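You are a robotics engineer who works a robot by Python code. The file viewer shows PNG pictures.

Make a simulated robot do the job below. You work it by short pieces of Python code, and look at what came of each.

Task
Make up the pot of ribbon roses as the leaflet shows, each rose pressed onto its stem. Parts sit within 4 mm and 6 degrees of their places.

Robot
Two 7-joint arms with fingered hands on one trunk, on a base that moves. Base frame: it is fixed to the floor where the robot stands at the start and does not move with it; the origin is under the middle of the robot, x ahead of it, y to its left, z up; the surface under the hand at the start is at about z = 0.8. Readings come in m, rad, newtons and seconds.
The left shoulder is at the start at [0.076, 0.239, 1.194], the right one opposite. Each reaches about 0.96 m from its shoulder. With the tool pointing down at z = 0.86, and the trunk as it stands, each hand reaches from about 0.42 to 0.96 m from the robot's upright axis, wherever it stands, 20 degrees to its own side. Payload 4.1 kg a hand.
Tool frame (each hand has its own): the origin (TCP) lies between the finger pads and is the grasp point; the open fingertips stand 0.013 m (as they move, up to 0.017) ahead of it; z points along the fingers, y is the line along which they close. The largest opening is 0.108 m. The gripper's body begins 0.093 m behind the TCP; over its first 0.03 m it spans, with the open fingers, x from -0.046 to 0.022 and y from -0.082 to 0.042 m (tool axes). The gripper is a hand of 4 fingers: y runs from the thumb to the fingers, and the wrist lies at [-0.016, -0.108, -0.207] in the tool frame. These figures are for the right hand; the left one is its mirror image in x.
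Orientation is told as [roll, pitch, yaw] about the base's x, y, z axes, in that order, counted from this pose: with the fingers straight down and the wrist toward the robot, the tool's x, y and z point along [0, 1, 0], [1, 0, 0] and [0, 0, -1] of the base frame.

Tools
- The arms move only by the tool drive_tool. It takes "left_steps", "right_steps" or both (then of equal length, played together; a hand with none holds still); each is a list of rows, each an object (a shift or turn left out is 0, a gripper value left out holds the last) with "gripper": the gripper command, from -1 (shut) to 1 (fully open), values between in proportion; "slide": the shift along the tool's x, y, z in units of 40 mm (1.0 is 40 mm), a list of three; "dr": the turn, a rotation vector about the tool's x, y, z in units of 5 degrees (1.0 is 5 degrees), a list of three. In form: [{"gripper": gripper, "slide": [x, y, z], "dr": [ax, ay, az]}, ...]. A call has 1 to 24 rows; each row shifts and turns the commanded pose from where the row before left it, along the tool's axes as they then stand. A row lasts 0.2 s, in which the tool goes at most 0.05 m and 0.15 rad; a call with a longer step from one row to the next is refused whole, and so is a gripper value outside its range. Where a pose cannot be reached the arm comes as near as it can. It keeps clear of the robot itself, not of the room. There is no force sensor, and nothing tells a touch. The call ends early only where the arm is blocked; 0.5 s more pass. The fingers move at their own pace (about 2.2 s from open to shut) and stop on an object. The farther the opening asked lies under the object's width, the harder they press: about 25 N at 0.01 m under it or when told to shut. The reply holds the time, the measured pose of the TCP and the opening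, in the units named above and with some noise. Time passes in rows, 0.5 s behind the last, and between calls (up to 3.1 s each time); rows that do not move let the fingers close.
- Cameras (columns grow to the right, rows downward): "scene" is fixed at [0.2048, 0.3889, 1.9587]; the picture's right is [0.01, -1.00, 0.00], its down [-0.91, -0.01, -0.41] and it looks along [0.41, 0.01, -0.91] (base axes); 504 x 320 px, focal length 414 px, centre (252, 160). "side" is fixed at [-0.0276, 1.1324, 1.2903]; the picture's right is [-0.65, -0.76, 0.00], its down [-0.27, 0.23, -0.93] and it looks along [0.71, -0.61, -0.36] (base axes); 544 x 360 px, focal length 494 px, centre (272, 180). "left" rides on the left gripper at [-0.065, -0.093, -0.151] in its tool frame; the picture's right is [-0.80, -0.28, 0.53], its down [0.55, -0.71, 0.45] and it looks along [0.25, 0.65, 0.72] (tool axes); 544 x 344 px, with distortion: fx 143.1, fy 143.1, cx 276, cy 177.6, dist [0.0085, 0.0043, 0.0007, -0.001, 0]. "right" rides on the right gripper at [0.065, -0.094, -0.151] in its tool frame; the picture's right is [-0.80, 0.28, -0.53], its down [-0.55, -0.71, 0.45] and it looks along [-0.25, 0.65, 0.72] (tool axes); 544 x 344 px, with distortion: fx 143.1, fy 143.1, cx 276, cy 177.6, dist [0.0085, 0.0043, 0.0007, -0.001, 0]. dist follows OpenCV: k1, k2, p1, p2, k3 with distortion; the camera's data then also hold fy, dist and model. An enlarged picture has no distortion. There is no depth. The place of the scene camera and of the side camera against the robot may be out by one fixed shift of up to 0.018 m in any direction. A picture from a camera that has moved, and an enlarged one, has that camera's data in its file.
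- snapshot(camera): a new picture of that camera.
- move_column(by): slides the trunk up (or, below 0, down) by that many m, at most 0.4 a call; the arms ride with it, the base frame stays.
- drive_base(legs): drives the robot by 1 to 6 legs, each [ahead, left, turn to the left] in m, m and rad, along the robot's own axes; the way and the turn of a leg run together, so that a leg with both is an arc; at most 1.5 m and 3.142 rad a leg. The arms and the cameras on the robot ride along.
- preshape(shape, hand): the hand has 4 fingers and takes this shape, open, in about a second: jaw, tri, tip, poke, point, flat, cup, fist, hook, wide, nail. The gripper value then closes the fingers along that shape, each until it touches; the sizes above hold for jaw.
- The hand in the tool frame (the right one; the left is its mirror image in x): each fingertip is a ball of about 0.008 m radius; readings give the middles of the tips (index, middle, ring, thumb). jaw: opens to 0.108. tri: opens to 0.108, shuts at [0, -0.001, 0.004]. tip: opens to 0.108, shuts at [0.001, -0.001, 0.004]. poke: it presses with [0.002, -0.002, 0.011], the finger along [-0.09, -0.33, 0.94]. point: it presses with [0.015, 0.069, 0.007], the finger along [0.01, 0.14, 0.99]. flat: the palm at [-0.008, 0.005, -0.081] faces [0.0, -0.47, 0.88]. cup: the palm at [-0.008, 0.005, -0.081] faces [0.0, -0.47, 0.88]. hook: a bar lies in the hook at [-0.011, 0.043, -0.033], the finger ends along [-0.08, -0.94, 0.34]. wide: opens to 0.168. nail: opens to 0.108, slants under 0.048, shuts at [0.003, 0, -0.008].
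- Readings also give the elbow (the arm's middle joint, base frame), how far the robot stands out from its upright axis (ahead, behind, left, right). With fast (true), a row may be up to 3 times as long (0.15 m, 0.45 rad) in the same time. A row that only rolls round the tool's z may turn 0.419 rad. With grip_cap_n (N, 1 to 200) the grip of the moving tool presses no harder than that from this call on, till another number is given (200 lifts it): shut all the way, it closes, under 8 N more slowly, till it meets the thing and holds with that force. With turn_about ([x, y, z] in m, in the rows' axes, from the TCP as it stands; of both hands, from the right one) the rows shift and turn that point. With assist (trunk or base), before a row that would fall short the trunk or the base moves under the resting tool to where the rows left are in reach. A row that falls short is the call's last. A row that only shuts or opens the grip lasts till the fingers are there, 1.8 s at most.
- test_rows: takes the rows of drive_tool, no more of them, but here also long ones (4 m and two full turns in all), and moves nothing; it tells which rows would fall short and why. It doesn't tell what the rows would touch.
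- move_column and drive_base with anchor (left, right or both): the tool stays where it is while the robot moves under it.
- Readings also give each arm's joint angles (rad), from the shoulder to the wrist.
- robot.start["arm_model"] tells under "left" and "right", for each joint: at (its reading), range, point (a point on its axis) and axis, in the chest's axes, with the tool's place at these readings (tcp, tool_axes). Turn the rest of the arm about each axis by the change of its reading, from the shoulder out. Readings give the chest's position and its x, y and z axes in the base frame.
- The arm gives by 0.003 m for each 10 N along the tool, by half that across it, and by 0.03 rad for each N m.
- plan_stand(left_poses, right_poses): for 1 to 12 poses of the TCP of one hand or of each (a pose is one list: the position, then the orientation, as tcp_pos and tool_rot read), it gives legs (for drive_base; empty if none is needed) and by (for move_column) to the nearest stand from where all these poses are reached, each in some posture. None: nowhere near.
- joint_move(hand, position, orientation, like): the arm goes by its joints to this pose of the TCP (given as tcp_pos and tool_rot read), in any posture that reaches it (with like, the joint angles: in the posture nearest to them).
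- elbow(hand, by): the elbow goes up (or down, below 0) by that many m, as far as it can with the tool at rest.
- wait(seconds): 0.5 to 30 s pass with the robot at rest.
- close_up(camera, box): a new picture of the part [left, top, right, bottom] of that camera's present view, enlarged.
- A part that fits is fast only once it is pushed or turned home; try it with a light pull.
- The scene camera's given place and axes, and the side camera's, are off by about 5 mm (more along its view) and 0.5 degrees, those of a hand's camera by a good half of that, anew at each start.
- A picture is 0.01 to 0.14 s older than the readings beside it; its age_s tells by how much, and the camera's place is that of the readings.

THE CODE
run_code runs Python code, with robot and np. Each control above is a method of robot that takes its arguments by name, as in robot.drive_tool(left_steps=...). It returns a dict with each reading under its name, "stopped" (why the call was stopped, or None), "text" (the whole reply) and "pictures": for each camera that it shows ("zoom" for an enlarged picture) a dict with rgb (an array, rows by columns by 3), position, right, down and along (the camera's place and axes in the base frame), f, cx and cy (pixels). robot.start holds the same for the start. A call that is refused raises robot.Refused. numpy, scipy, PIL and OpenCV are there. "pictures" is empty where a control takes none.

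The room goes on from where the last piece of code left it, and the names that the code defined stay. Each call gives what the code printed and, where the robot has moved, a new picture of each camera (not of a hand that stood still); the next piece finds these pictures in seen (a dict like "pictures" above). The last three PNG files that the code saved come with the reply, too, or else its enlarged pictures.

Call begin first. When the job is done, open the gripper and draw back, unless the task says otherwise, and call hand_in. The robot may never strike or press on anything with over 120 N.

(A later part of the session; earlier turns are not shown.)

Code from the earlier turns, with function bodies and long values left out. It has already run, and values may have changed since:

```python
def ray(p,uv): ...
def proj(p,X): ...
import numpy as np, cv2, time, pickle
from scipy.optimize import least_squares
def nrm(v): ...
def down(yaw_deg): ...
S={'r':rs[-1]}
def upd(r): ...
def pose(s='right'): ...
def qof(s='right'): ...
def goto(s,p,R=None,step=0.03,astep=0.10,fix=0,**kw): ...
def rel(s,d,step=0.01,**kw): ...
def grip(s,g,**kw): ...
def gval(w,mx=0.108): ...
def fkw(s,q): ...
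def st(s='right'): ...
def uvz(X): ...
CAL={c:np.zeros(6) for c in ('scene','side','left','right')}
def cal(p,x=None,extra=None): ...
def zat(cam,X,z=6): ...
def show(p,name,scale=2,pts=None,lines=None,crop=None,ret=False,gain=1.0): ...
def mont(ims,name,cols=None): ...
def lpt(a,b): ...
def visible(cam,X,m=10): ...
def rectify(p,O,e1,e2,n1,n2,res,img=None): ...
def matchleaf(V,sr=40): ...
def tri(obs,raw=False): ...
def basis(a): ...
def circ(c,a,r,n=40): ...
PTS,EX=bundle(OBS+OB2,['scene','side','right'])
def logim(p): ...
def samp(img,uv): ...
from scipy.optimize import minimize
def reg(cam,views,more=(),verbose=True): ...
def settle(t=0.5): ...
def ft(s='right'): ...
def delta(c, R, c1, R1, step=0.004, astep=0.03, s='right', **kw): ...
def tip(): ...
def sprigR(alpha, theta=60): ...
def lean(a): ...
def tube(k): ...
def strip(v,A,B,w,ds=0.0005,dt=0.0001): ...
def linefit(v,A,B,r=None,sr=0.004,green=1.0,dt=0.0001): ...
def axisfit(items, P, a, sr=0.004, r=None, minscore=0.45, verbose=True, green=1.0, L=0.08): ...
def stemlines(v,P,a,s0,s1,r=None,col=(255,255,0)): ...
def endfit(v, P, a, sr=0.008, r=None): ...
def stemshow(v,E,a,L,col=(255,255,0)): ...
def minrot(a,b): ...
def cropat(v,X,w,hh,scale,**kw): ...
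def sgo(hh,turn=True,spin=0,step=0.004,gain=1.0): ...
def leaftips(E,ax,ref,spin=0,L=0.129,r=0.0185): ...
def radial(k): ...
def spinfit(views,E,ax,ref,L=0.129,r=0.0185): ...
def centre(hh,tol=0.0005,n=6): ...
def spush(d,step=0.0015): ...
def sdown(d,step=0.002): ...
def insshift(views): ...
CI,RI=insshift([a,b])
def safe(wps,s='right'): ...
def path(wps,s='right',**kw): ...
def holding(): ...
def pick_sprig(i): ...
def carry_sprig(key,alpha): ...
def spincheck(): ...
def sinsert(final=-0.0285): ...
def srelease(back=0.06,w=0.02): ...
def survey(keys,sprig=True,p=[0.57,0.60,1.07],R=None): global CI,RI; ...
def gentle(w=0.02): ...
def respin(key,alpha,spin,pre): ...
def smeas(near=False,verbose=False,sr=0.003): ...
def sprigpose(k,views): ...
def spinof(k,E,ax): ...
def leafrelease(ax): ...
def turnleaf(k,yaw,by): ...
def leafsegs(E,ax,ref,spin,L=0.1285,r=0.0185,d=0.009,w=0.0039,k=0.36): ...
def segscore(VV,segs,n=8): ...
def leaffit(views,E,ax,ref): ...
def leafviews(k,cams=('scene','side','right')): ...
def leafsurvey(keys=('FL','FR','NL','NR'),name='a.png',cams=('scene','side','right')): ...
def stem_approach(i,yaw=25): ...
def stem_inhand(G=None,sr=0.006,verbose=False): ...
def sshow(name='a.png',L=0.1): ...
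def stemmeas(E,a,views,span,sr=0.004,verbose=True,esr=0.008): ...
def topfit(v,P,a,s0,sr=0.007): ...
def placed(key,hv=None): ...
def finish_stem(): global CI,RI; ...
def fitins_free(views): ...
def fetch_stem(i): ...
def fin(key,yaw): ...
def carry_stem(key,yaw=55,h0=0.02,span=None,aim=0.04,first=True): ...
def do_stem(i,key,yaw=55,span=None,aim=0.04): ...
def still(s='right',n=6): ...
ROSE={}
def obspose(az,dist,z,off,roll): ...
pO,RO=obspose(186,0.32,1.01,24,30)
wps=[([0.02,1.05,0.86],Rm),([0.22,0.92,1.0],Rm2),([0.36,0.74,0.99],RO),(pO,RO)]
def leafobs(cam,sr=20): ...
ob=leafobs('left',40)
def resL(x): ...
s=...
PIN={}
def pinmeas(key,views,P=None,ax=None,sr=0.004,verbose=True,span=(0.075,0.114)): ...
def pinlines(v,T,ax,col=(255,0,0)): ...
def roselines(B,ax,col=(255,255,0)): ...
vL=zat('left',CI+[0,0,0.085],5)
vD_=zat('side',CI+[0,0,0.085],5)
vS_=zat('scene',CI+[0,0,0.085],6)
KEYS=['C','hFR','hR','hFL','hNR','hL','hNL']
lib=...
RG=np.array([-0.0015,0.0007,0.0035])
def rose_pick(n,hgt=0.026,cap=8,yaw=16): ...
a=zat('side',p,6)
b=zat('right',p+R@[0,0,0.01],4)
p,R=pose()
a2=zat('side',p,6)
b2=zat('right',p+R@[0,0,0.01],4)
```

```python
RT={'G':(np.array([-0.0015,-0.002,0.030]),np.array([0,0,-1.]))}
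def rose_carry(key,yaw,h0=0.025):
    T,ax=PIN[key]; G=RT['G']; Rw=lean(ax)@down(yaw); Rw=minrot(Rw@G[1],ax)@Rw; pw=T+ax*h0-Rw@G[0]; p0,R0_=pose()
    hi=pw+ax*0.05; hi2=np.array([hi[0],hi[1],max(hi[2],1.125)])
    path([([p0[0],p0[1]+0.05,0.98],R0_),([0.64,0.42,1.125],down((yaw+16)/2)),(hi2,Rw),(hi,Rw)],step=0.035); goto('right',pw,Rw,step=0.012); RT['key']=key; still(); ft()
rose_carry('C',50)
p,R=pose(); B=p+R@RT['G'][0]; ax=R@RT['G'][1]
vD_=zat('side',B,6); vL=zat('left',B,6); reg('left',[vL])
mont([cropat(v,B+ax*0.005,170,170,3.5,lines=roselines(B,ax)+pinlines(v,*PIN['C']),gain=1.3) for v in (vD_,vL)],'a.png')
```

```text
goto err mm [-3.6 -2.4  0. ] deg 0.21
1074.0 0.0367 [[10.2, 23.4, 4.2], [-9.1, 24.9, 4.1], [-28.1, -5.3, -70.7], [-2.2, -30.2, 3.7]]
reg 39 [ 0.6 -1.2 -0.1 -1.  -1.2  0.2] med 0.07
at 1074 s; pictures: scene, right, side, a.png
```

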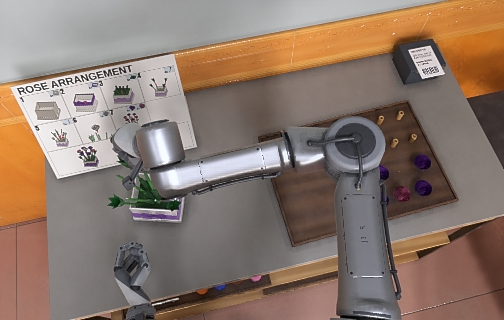

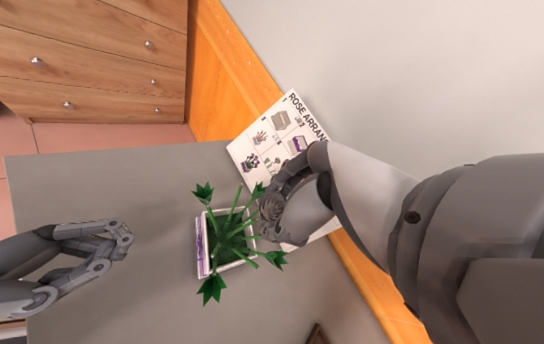

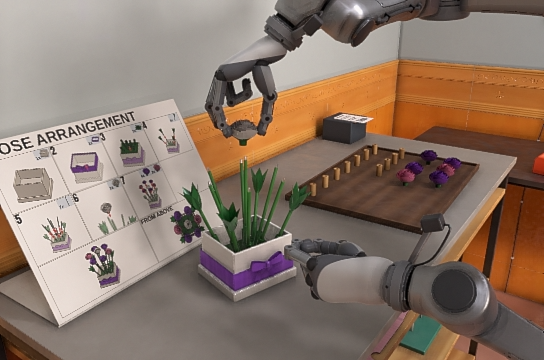

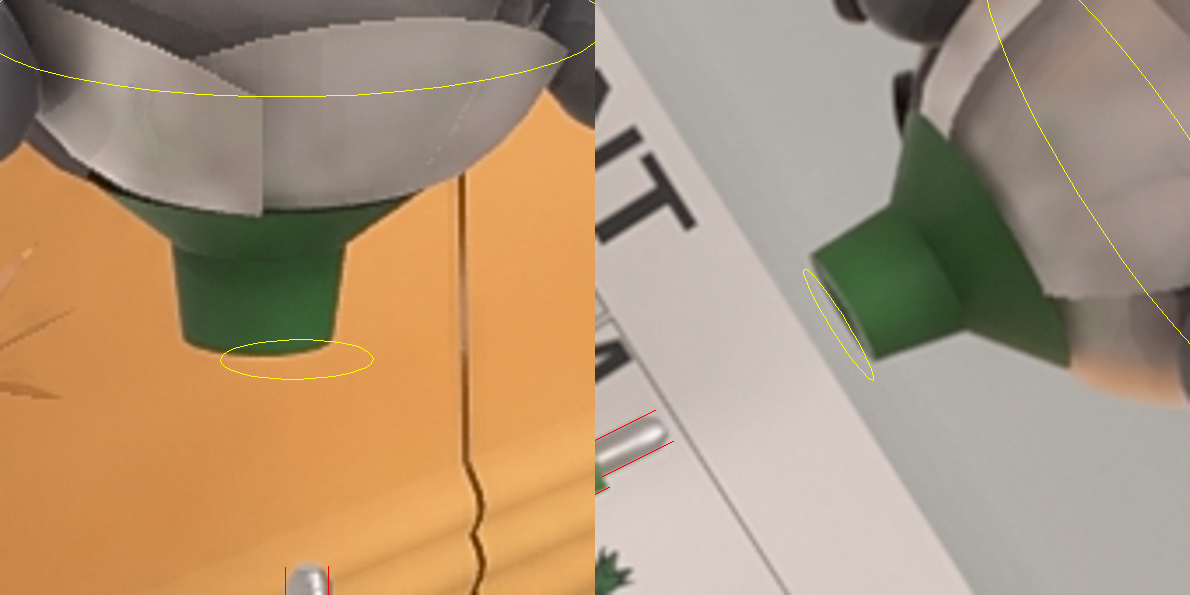

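```python
lib=r'''
CP=[0.0059,0.0069,0.008,0.0140,0.0146]
def calyxpts(B,ax,o,cp=None,flare=True):
    r0,r1,h1,r2,h2=CP if cp is None else cp
    d=nrm(o-B); n=nrm(np.cross(ax,d)); f=np.cross(n,ax); sn=d@ax; cs=np.sqrt(1-sn*sn); out=[]
    def cone(ra,ha,rb,hb,t0,t1):
        k=np.clip((rb-ra)/(hb-ha)*sn/cs,-0.95,0.95)
        for s in (1,-1):
            e=s*n*np.sqrt(1-k*k)+f*k; A=B+ha*ax+ra*e; C=B+hb*ax+rb*e; out.append(A+np.linspace(t0,t1,10)[:,None]*(C-A))
    cone(r0,0,r1,h1,0.08,0.85)
    if flare: cone(r1,h1,r2,h2,0.2,0.7)
    th=np.radians(np.linspace(-65,65,14)); sg=1 if sn>0 else -1
    out.append(B+r0*(np.sin(th)[:,None]*n+sg*np.cos(th)[:,None]*f))
    return out
def curvescore(v,q,X):
    uv=proj(q,X); t=np.gradient(uv,axis=0); t/=np.linalg.norm(t,axis=1)[:,None]+1e-9; nn=np.stack([-t[:,1],t[:,0]],-1); L=logim(v)
    return np.sqrt(np.linalg.norm(samp(L,uv+nn*.8)-samp(L,uv-nn*.8),axis=1)).mean()
def calyxcoarse(v,B,ax,sr=0.008):
    q=cal(v); d=nrm(q['position']-B); n=nrm(np.cross(ax,d)); u=np.cross(d,n); cs=u@ax; res_=0.0002; m=int((sr+0.011)/res_)
    I=logim(v); gn=np.clip(I[...,1]-(I[...,0]+I[...,2])/2,0,0.3).astype(np.float32)
    g,ok=rectify(v,B-m*res_*(n+u),n,u,2*m+1,2*m+1,res_,img=gn)
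    x,y=np.meshgrid(np.arange(-50,51)*res_,np.arange(-50,51)*res_); yy=y/cs
    T=((np.abs(x)<0.0056)&(yy>0.0008)&(yy<0.007))*1.0; O=(((np.abs(x)>0.0072)&(yy<0.005)&(yy>-0.003))|((yy<-0.0022)&(yy>-0.005)&(np.abs(x)>0.0035)))*1.0
    C=cv2.matchTemplate(g,(T/T.sum()-O/O.sum()).astype(np.float32),cv2.TM_CCORR); j,i=np.unravel_index(C.argmax(),C.shape)
    X=B+(i+50-m)*res_*n+(j+50-m)*res_*u; return proj(q,X)[0],C.max()
def calyxfit(views,B,ax,coarse=True,sr=0.008,tiltprior=0.004,verbose=True):
    VV=[(v,cal(v)) for v in views]
    if coarse:
        cs=[calyxcoarse(v,B,ax,sr) for v in views]; B,e=tri([(v,c[0]) for v,c in zip(views,cs)])
        if e.max()>0.7: print('coarse mismatch',e.round(1))
    u,w=basis(ax)
    def mk(y):
        a=nrm(ax+(y[3]*u+y[4]*w)*0.035); return B+y[:3]*4e-4+0.005*(ax-a),a
    def sc(y):
        b,a=mk(y); return [np.mean([curvescore(v,q,X) for X in calyxpts(b,a,q['position'])]) for v,q in VV]
    f=lambda y:-np.sum(sc(y))+tiltprior*(y[3]**2+y[4]**2); y=np.zeros(5)
    for k in range(3): y=minimize(f,y,method='Nelder-Mead',options=dict(initial_simplex=y+np.vstack([np.zeros(5),np.eye(5)*(1.2 if k<2 else .5)]),xatol=.03,fatol=1e-4)).x
    if verbose: print('calyx score',np.round(sc(y),2))
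    return mk(y)+(np.array(sc(y)),)
def calyxlines(v,B,ax): return [list(X) for X in calyxpts(B,ax,cal(v)['position'])]
def rmeas(coarse=True,pin=True,verbose=False,sr=0.006,cams=('side','left')):
    settle(); key=RT['key']; p,R=pose(); B=p+R@RT['G'][0]; ax=R@RT['G'][1]; T,at=PIN[key]
    vs=[zat(c,T+at*0.003,6) for c in cams]; reg('left',[v for v in vs if v['cam']=='left'],verbose=False)
    B,ax,sc=calyxfit(vs,B,ax,coarse,sr,verbose=verbose)
    if pin: T,at=pinmeas(key,vs,T-at*0.1185,at,sr=0.002 if pin is True else pin,verbose=verbose,span=(0.09,0.113))
    d=B-T; hh=d@at; lat=d-hh*at; ang=np.degrees(np.arccos(np.clip(ax@at,-1,1))); G=(R.T@(B-p),R.T@ax)
    print('gap %.1f lat'%(hh*1000),(lat*1000).round(2),'ang %.1f'%ang,'| in hand',(G[0]*1000).round(1),'open',S['r']['right_opening'],'sc',sc.round(2))
    RT.update(G=G,B=B,ax=ax,h=hh,lat=lat,ang=ang,views=vs,sc=sc)
def rgo(hh,turn=True,gain=1.0):
    T,at=PIN[RT['key']]; D=minrot(RT['ax'],at) if turn else np.eye(3)
    delta(RT['B'],np.eye(3),T+at*hh+(1-gain)*RT['lat'],D,step=0.004)
def rshow(name='a.png',s=3):
    T,at=PIN[RT['key']]
    mont([cropat(v,T+at*0.008,150,150,s,lines=calyxlines(v,RT['B'],RT['ax'])+pinlines(v,T,at),gain=1.3) for v in RT['views']],name)
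def rcentre(hh=0.0095,tol=0.0005,n=7):
    for i in range(n):
        if np.linalg.norm(RT['lat'])<tol and abs(RT['h']-hh)<0.0012 and RT['ang']<3: return True
        rgo(hh,turn=RT['ang']>2.5,gain=0.7 if np.linalg.norm(RT['lat'])<0.002 else 1.0); rmeas(sr=0.004)
    return np.linalg.norm(RT['lat'])<tol*1.4
'''
open('lib33.py','w').write(lib); exec(lib)
rmeas(verbose=True); rgo(0.012); rmeas(verbose=True); rshow(s=4)
```

```text
coarse mismatch [0.8 0.8]
calyx score [0.93 0.92]
C [('side', 0.99), ('left', 1.34)] res [0. 0.] lean 1.8
gap 25.8 lat [2.47 2.86 0.02] ang 1.8 | in hand [-2.5  1.1 28.7] open 0.0367 sc [0.93 0.92]
coarse mismatch [0.7 0.7]
calyx score [0.96 0.99]
C [('side', 1.02), ('left', 1.35)] res [0. 0.] lean 1.8
gap 11.8 lat [ 0.2  -0.35 -0.01] ang 0.4 | in hand [-1.7  0.6 28.6] open 0.0367 sc [0.96 0.99]
at 1076 s; pictures: scene, right, side, a.png
```

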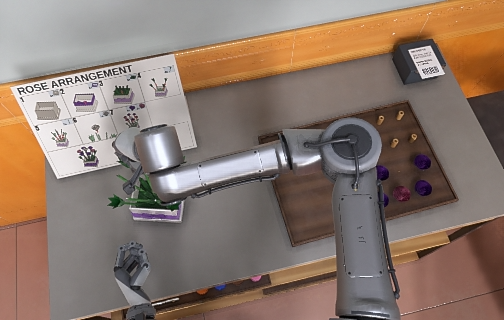

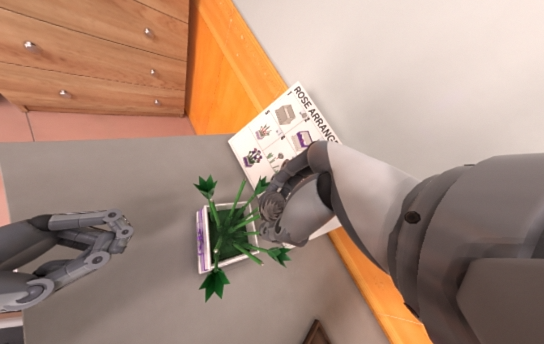

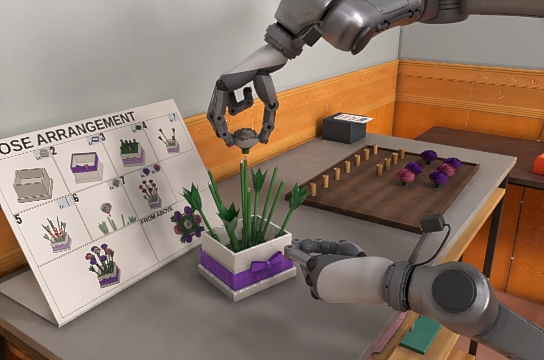

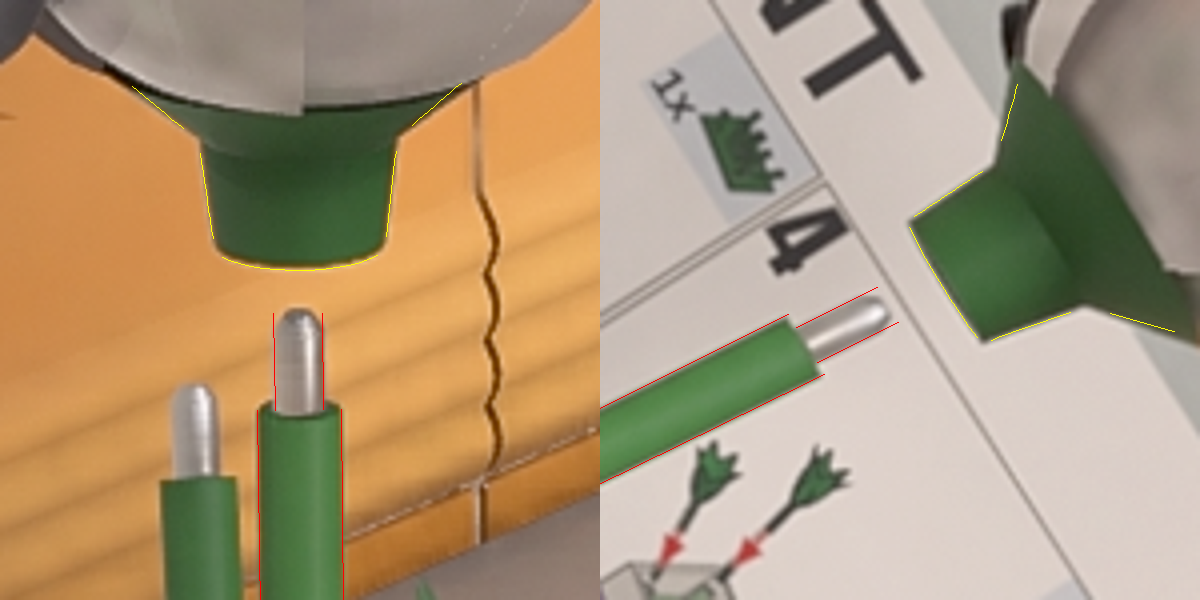

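```python
def rpush(d,step=0.001):
    T,at=PIN[RT['key']]; rel('right',-at*d,step=step)
print(rcentre(0.009))
for d in (0.004,0.003,0.002):
    z0=pose()[0]; rpush(d); rmeas(coarse=False); print('  tcp moved',((pose()[0]-z0)*1000).round(1))
rshow(s=4)
```

```text
gap 8.5 lat [-0.05  0.61  0.02] ang 1.2 | in hand [-1.8  0.2 28.2] open 0.0367 sc [0.96 1.05]
coarse mismatch [0.7 0.7]
gap 8.5 lat [ 0.3  -0.43 -0.02] ang 0.7 | in hand [-3.1  0.3 29.7] open 0.0367 sc [0.94 1.03]
coarse mismatch [0.7 0.7]
gap 9.6 lat [0.51 0.61 0.01] ang 0.6 | in hand [-1.7  0.3 29.6] open 0.0367 sc [0.97 1.02]
gap 9.6 lat [ 0.76 -0.24 -0.02] ang 1.2 | in hand [-1.5 -0.5 29. ] open 0.0367 sc [0.97 1.03]
gap 8.5 lat [ 0.05 -0.38 -0.01] ang 0.6 | in hand [-2.8  0.5 29.1] open 0.0367 sc [0.93 1.03]
True
gap 5.0 lat [ 0.31 -0.17 -0.01] ang 1.0 | in hand [-1.7  0.9 29.4] open 0.0367 sc [0.96 1.  ]
  tcp moved [ 0.3 -1.  -3.2]
gap 1.4 lat [0.06 0.23 0.01] ang 1.4 | in hand [-1.6  0.4 28.8] open 0.0367 sc [0.95 0.98]
  tcp moved [-0.8  0.2 -4.1]
gap 0.3 lat [-2.19  2.16  0.09] ang 6.4 | in hand [ 0.4 -1.4 28.6] open 0.0368 sc [0.89 0.64]
  tcp moved [ 0.7  2.2 -1.3]
at 1086 s; pictures: scene, right, side, a.png
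```

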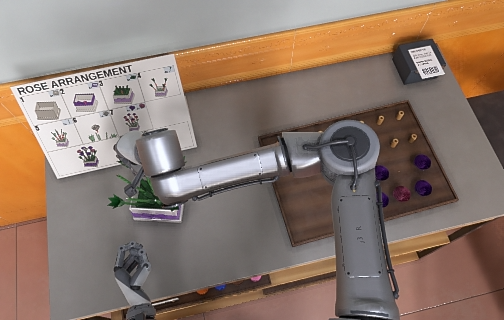

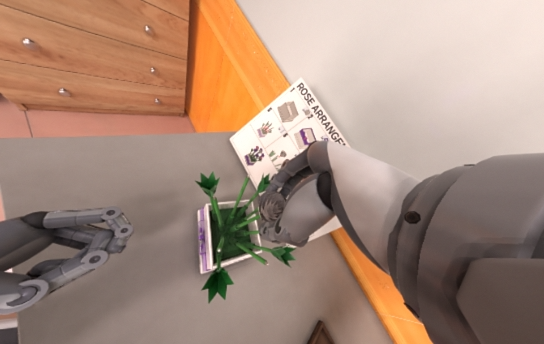

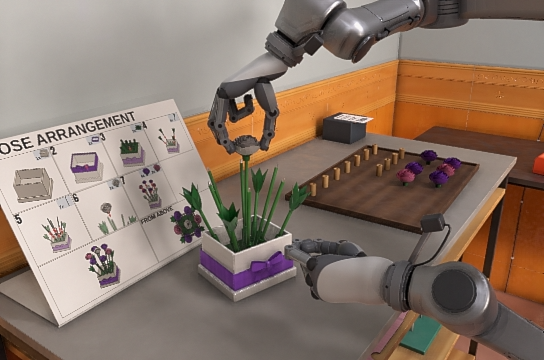

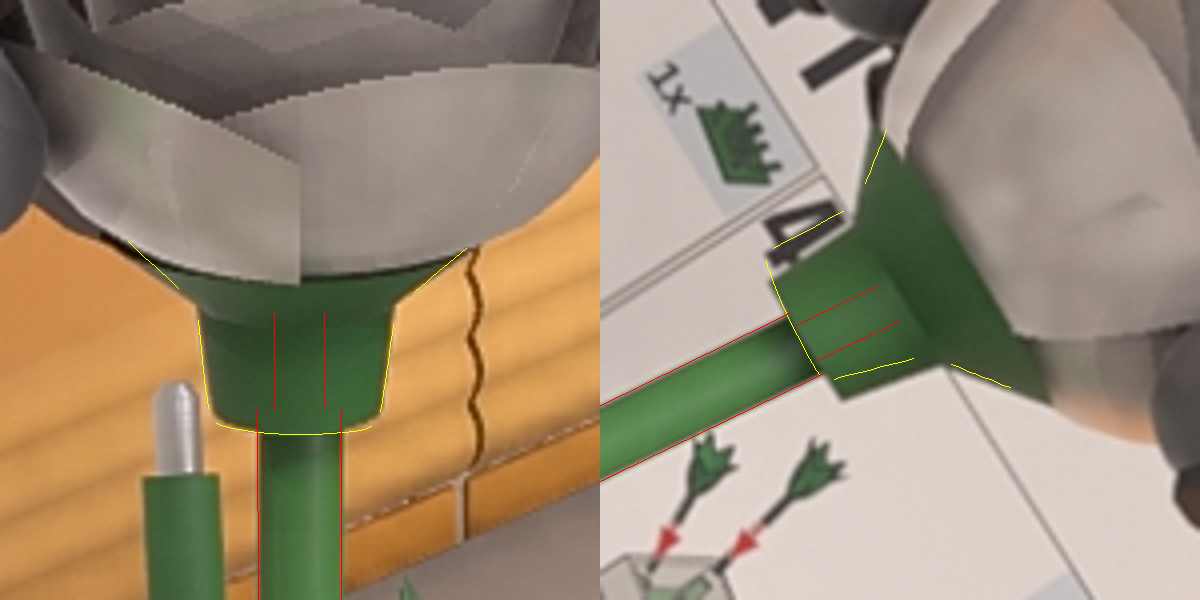

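```python
lib=r'''
def gnim(v):
    if 'gn' not in v: I=logim(v); v['gn']=np.clip(I[...,1]-(I[...,0]+I[...,2])/2,-0.05,0.4)
    return v['gn']
def curvescore(v,q,X):
    uv=proj(q,X); t=np.gradient(uv,axis=0); t/=np.linalg.norm(t,axis=1)[:,None]+1e-9; nn=np.stack([-t[:,1],t[:,0]],-1); L=logim(v); g=gnim(v)
    e=np.linalg.norm(samp(L,uv+nn*.8)-samp(L,uv-nn*.8),axis=1); c=np.abs(samp(g,uv+nn*1.5)-samp(g,uv-nn*1.5))
    return (np.sqrt(e)*np.sqrt(np.clip(c/0.2,0.02,1))).mean()
'''
open('lib34.py','w').write(lib); exec(lib)
RT['G']=(np.array([-0.0018,0.0005,0.029]),pose()[1].T@PIN['C'][1])
rmeas(); z0=pose()[0]
rpush(0.003); rmeas(coarse=False); print('  tcp moved',((pose()[0]-z0)*1000).round(1)); ft()
rshow(s=3)
```

```text
gap -0.2 lat [0.17 0.13 0.  ] ang 1.5 | in hand [-2.8 -1.4 29.1] open 0.0368 sc [0.73 0.91]
gap -3.5 lat [-3.87 -1.26  0.04] ang 1.8 | in hand [-2.2 -0.4 29.1] open 0.0317 sc [0.28 0.1 ]
  tcp moved [-3.  -2.4 -3.3]
1088.2 0.0317 [[10.2, 19.6, 3.8], [-10.5, 20.4, 4.1], [-28.1, -5.3, -70.7], [-1.3, -26.3, 3.3]]
at 1088 s; pictures: scene, right, side, a.png
```

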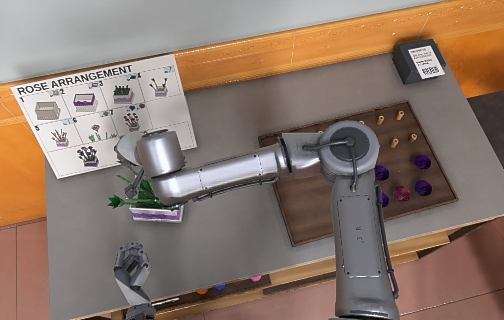

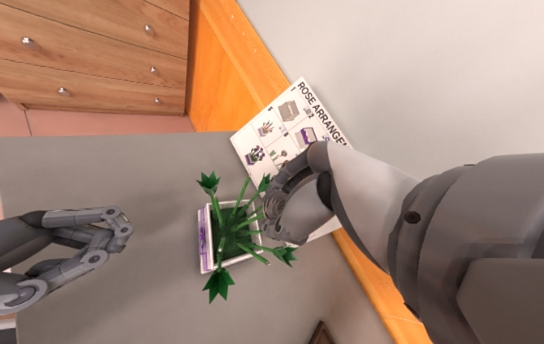

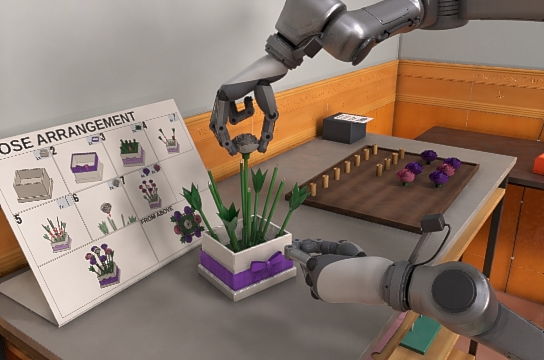

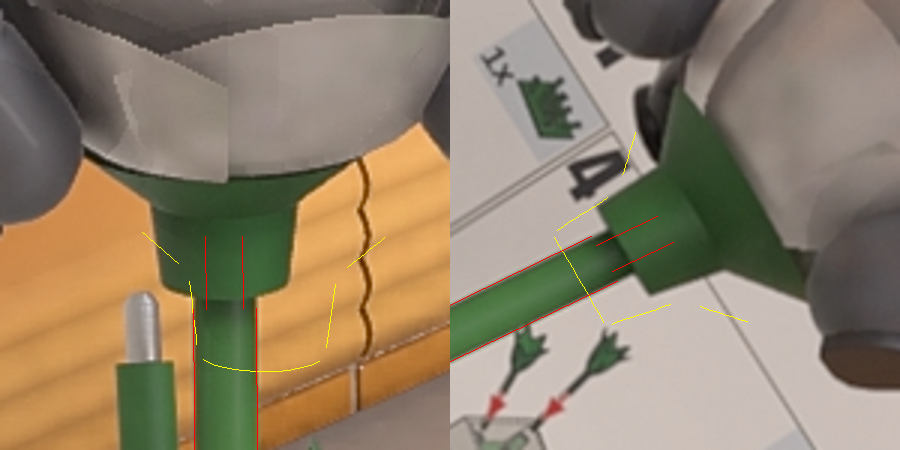

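```python
lib=r'''
DONE={}
def rcheck(key,cams=('side','left'),name='a.png',show_=True):
    settle(); T,at=PIN[key]; vs=[zat(c,T+at*0.003,6) for c in cams]; reg('left',[v for v in vs if v['cam']=='left'],verbose=False)
    B,ax,sc=calyxfit(vs,T,at,True,0.010,verbose=False)
    m_,a_=tube(key); a0=nrm(B-(m_-a_*0.016)); T,at=pinmeas(key,vs,m_-a_*0.016+a0*0.016,a0,sr=0.002,verbose=False,span=(0.085,0.112))
    d=B-T; hh=d@at; print(key,'gap %.2f lat %.2f ang to stem %.1f lean %.1f'%(hh*1000,np.linalg.norm(d-hh*at)*1000,np.degrees(np.arccos(ax@at)),np.degrees(np.arccos(at@a_))),sc.round(2))
    DONE[key]=(B,ax); ims=[cropat(v,T+at*0.012,180,180,2.5,lines=calyxlines(v,B,ax)+stemlines(v,T,at,-0.03,0,col=(255,0,0)),gain=1.3) for v in vs]
    if show_: mont(ims,name)
    return ims
def rrelease(w=0.062):
    T,at=PIN[RT['key']]; grip('right',gval(w)); rel('right',at*0.06,step=0.008)
'''
open('lib35.py','w').write(lib); exec(lib)
rrelease(); rcheck('C')
```

```text
C gap -0.20 lat 0.10 ang to stem 0.4 lean 1.9 [0.72 0.88]
at 1093 s; pictures: scene, right, side, a.png
```

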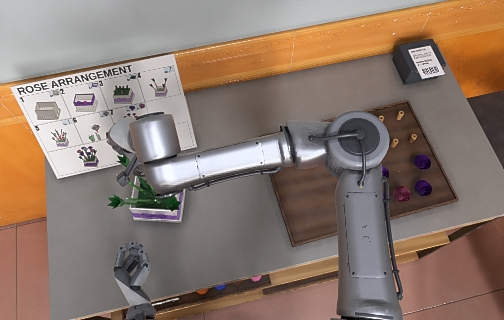

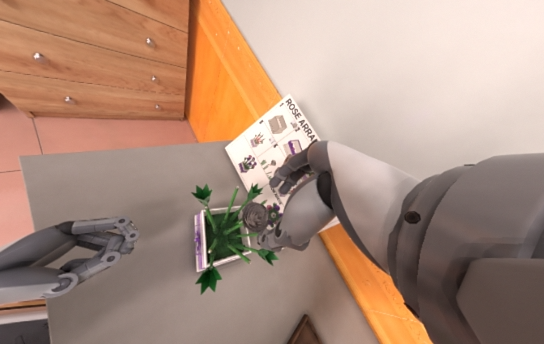

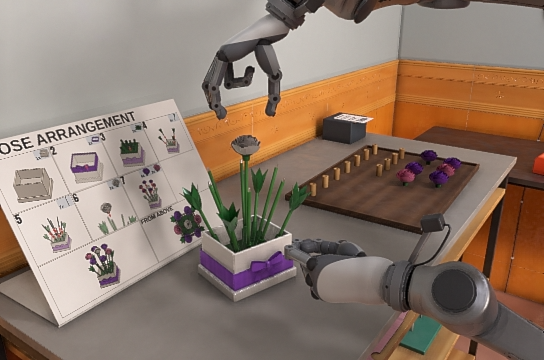

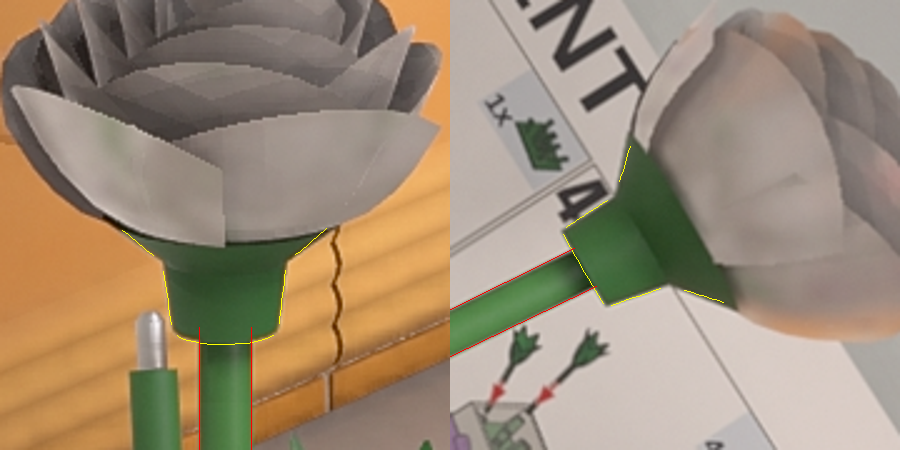

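```python
def observe(az,z=1.01,dist=0.32):
    pO,RO=obspose(az,dist,z,24,30); path([(pO,RO)],s='left',step=0.012,astep=0.05); still('left')
def pins(keys):
    vL=zat('left',CI+[0,0,0.085],5); reg('left',[vL],verbose=False); vD_=zat('side',CI+[0,0,0.085],5)
    for k in keys: T,at=PIN[k]; pinmeas(k,[vL,vD_],T-at*0.1185,at,sr=0.003)
    return vL,vD_
p0,R0_=pose(); path([([0.64,0.42,1.14],down(30))])
observe(199); vL,vD_=pins(['hFR','hR']); im0=show(vL,None,1,lines=pinlines(vL,*PIN['hFR'])+pinlines(vL,*PIN['hR']),ret=True)
rose_pick('purA',hgt=0.029)
RT['G']=(np.array([-0.0018,0.0005,0.032]),np.array([0,0,-1.]))
rose_carry('hFR',50,h0=0.022)
p,R=pose(); B=p+R@RT['G'][0]; ax=R@RT['G'][1]
vD_=zat('side',B,6); vL=zat('left',B,6); reg('left',[vL])
mont([cropat(v,B,220,220,2.2,lines=roselines(B,ax)+pinlines(v,*PIN['hFR']),gain=1.3) for v in (vD_,vL)],'a.png'); im0.save('b.png')
```

```text
hFR [('left', 1.23), ('side', 1.04)] res [0. 0.] lean 2.2
hR [('left', 1.07), ('side', 1.16)] res [0. 0.] lean 2.1
goto err mm [0.3 2.9 0.9] deg 0.22
tcp-aim [ 0.4  0.5 -0.7]
1113.2 0.0402 [[8.9, 24.7, 4.1], [-9.4, 27.5, 5.2], [-27.6, -4.5, -69.3], [-2.2, -31.1, 2.9]]
1114.8 0.0401 [[8.9, 24.7, 4.1], [-10.5, 26.9, 3.9], [-26.9, -4.0, -71.2], [-2.2, -31.1, 2.9]]
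goto err mm [ 1.5  1.9 -2.3] deg 0.25
goto err mm [-2.7  0.5  1.6] deg 0.25
1126.2 0.0396 [[9.5, 24.8, 3.9], [-9.3, 27.4, 4.3], [-26.7, -4.2, -70.3], [-3.4, -30.1, 2.7]]
reg 38 [ 1.6 -1.9 -1.3  0.2 -2.1 -0.2] med 0.089
at 1126 s; pictures: scene, right, left, side, a.png, b.png
```

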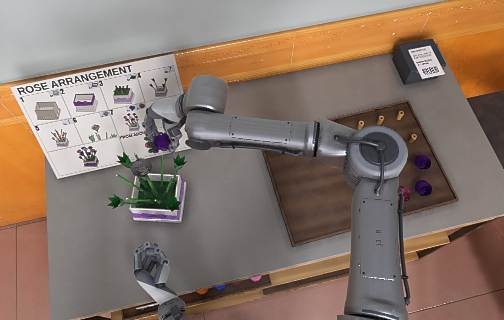

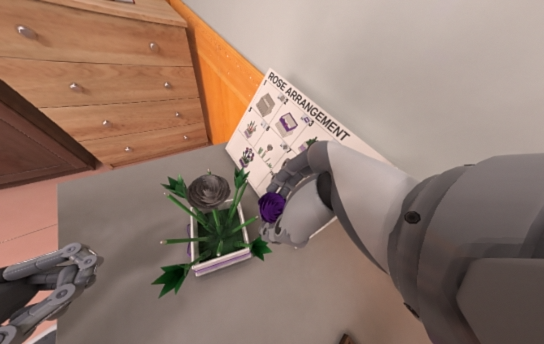

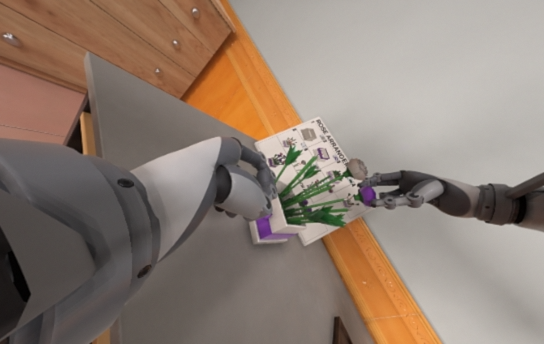

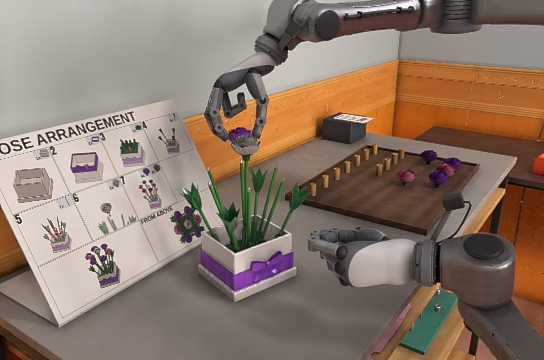

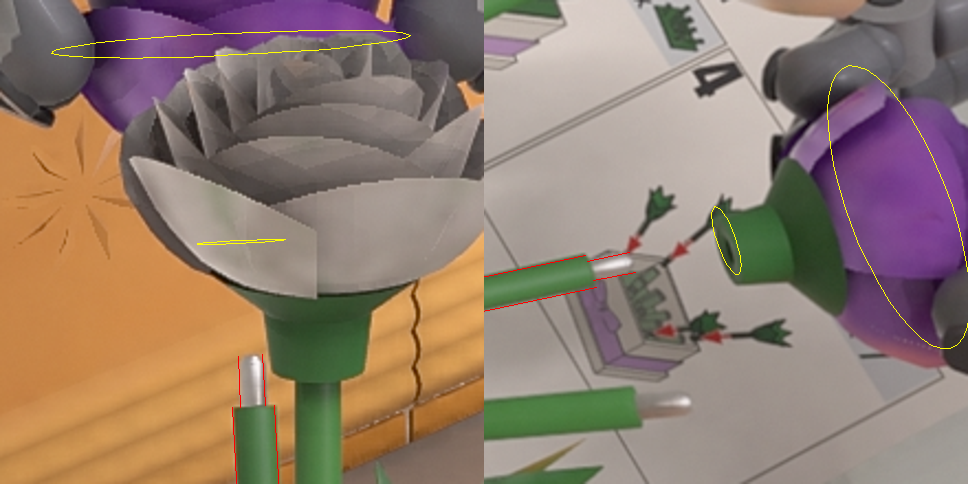

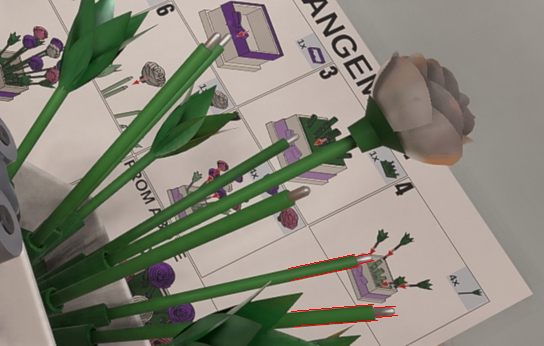

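```python
import inspect, glob
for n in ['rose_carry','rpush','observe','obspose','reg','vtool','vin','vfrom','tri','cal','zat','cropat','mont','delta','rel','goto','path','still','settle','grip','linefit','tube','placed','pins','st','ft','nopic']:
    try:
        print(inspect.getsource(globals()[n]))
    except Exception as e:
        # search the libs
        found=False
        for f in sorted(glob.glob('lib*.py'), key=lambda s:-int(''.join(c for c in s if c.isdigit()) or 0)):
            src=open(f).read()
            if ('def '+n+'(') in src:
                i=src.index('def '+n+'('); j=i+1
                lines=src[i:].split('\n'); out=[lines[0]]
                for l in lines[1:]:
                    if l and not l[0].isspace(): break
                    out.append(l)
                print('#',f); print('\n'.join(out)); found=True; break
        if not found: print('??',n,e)
```

```text
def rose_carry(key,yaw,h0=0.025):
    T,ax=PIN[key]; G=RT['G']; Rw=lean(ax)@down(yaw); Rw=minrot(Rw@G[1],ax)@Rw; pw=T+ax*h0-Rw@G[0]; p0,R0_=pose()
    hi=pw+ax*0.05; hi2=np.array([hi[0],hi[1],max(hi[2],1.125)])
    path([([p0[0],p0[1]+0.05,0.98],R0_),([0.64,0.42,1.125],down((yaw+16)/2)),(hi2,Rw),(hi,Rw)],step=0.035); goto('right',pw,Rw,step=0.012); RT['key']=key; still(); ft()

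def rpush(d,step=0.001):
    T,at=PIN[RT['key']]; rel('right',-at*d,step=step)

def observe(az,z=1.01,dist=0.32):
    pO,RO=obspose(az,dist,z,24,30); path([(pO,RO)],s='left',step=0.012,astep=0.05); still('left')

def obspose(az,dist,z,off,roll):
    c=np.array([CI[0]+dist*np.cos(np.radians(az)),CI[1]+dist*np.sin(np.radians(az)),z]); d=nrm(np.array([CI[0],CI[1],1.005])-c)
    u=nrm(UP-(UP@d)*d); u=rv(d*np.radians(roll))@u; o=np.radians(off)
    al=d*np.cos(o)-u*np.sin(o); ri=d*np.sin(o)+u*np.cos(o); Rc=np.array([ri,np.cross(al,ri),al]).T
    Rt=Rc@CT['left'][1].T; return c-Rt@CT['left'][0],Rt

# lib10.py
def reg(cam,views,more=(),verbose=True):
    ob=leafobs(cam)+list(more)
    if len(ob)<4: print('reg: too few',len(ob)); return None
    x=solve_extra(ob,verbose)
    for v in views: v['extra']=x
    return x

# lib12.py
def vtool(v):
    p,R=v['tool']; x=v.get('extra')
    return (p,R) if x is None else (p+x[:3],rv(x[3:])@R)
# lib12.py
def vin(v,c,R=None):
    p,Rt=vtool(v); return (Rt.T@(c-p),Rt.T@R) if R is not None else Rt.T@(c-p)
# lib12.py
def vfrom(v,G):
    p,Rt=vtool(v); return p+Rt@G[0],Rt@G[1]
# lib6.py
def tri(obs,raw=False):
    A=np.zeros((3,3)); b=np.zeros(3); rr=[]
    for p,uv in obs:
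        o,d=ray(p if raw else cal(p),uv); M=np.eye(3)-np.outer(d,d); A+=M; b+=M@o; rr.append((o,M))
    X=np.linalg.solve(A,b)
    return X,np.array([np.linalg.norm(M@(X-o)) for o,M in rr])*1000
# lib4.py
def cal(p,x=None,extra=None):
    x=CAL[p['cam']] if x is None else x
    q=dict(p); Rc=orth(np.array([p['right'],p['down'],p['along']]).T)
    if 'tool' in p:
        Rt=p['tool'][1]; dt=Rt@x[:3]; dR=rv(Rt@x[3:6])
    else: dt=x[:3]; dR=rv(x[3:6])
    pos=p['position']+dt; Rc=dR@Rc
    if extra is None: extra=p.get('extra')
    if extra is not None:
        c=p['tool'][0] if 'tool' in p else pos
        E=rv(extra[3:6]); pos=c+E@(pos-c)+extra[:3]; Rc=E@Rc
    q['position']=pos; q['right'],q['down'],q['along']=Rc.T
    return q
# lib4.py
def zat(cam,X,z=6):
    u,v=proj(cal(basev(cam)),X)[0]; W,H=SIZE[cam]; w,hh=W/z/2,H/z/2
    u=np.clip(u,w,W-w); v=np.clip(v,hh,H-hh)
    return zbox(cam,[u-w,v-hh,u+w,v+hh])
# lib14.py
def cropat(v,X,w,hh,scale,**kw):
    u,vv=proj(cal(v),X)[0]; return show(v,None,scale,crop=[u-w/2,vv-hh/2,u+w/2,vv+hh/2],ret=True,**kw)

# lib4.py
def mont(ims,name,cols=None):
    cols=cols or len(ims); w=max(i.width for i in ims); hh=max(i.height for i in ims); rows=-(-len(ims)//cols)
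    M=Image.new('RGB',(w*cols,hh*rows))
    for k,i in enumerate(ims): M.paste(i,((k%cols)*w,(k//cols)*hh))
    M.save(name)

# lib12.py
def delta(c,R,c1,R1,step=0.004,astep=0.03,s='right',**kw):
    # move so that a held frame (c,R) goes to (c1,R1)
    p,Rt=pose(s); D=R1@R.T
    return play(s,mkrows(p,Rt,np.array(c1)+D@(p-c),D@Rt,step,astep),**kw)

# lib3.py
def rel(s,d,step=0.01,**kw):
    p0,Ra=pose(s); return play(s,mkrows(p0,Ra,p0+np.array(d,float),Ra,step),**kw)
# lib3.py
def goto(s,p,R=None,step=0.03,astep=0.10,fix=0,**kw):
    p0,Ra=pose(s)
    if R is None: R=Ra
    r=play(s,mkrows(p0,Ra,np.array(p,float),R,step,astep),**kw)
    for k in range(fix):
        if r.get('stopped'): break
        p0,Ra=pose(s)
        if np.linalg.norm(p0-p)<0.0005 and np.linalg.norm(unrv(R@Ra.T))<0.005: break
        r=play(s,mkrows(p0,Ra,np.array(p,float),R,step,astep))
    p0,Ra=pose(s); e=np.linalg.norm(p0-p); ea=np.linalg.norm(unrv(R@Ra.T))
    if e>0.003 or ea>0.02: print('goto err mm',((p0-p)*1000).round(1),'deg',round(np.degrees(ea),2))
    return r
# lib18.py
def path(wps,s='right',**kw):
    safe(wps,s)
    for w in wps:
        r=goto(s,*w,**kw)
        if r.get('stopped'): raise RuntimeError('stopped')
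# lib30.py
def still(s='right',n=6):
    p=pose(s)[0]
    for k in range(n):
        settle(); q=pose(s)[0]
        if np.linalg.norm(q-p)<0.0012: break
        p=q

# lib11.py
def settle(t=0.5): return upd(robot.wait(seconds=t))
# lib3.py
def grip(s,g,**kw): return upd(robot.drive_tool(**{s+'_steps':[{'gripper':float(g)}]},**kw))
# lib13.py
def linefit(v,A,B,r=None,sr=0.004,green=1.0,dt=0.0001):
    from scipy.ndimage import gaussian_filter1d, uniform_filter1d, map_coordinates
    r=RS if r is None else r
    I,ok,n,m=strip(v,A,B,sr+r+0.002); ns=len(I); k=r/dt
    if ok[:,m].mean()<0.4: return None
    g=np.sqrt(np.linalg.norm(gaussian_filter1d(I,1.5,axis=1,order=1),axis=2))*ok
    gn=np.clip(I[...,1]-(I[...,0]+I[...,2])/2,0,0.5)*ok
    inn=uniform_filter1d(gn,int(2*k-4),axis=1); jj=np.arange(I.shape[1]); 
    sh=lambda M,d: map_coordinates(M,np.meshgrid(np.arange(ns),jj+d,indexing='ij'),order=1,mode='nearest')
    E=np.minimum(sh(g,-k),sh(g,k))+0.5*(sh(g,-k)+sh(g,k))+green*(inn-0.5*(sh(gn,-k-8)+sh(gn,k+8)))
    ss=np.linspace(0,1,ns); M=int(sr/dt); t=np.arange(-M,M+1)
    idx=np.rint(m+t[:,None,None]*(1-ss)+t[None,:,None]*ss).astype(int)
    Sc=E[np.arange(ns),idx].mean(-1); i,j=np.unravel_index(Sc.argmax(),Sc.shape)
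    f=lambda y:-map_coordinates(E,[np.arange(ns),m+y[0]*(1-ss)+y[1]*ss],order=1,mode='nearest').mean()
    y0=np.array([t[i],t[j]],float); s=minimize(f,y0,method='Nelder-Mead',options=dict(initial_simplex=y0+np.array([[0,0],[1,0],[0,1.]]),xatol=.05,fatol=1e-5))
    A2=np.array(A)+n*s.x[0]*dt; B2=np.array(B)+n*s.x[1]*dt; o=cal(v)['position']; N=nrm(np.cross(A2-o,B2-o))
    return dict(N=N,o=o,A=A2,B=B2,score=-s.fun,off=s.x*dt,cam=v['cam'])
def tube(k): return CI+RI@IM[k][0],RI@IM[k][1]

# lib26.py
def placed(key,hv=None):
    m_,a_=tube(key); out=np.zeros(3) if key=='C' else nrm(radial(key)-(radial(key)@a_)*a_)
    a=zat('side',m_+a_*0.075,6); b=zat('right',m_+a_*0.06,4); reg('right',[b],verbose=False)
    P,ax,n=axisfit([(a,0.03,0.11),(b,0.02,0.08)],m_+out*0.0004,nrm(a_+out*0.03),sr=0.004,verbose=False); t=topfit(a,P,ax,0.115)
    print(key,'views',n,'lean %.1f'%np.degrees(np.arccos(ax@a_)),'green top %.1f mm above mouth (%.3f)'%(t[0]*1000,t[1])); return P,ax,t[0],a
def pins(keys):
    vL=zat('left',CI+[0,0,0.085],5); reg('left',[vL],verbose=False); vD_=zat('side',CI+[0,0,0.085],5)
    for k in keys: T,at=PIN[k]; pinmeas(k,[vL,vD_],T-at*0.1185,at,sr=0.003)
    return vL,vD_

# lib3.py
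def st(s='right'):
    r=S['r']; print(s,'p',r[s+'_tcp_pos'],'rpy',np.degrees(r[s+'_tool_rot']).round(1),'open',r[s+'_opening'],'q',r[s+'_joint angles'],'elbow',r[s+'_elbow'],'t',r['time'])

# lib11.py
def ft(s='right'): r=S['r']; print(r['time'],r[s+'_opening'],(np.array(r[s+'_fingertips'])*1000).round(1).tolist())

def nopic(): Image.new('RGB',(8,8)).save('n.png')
at 1126 s; pictures: none, as the robot has not moved
```

```python
settle(); st(); st('left'); ft()
T,at=PIN['hFR']; p,R=pose(); B=p+R@RT['G'][0]; ax=R@RT['G'][1]
vs=[zat(c,T+at*0.01,z) for c,z in (('side',6),('left',5),('right',3),('scene',6))]
ims=[show(v,None,1.3,lines=calyxlines(v,B,ax)+pinlines(v,T,at),ret=True,gain=1.3) for v in vs]
mont(ims,'a.png',2)
print({k:(np.round(v[0],4)) for k,v in PIN.items()})
print(cal(vs[0])['position'],cal(vs[3])['position'],cal(vs[1])['position'],cal(vs[2])['position'])
```

```text
right p [0.6629, 0.6186, 1.0422] rpy [19.3  2.7 50.4] open 0.0402 q [1.342, 0.859, -1.258, 1.653, 1.44, -0.84, 0.709] elbow [0.5167, 0.1746, 1.2551] t 1126.7
left p [0.4454, 0.6198, 0.9271] rpy [-85.9   6.4  80.3] open 0.0001 q [-0.042, 0.169, -0.908, 1.847, -1.286, -1.033, 2.978] elbow [-0.0629, 0.6989, 0.8682] t 1126.7
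1126.7 0.0402 [[10.6, 23.8, 3.7], [-10.6, 26.8, 4.2], [-27.4, -3.8, -71.1], [-3.4, -30.1, 2.7]]
{'C': array([0.5922, 0.6592, 1.0171]), 'hFR': array([0.649, 0.627, 0.99 ]), 'hR': array([0.5892, 0.595 , 0.9902]), 'hFL': array([0.6511, 0.6954, 0.99  ]), 'hNR': array([0.5306, 0.6312, 0.9903]), 'hL': array([0.5939, 0.7317, 0.9901]), 'hNL': array([0.5335, 0.6994, 0.9905])}
[-0.0298  1.1349  1.2826] [0.2096 0.3925 1.9424] [0.2827 0.5562 1.0147] [0.6014 0.5587 1.2127]
at 1127 s; pictures: scene, side, a.png
```

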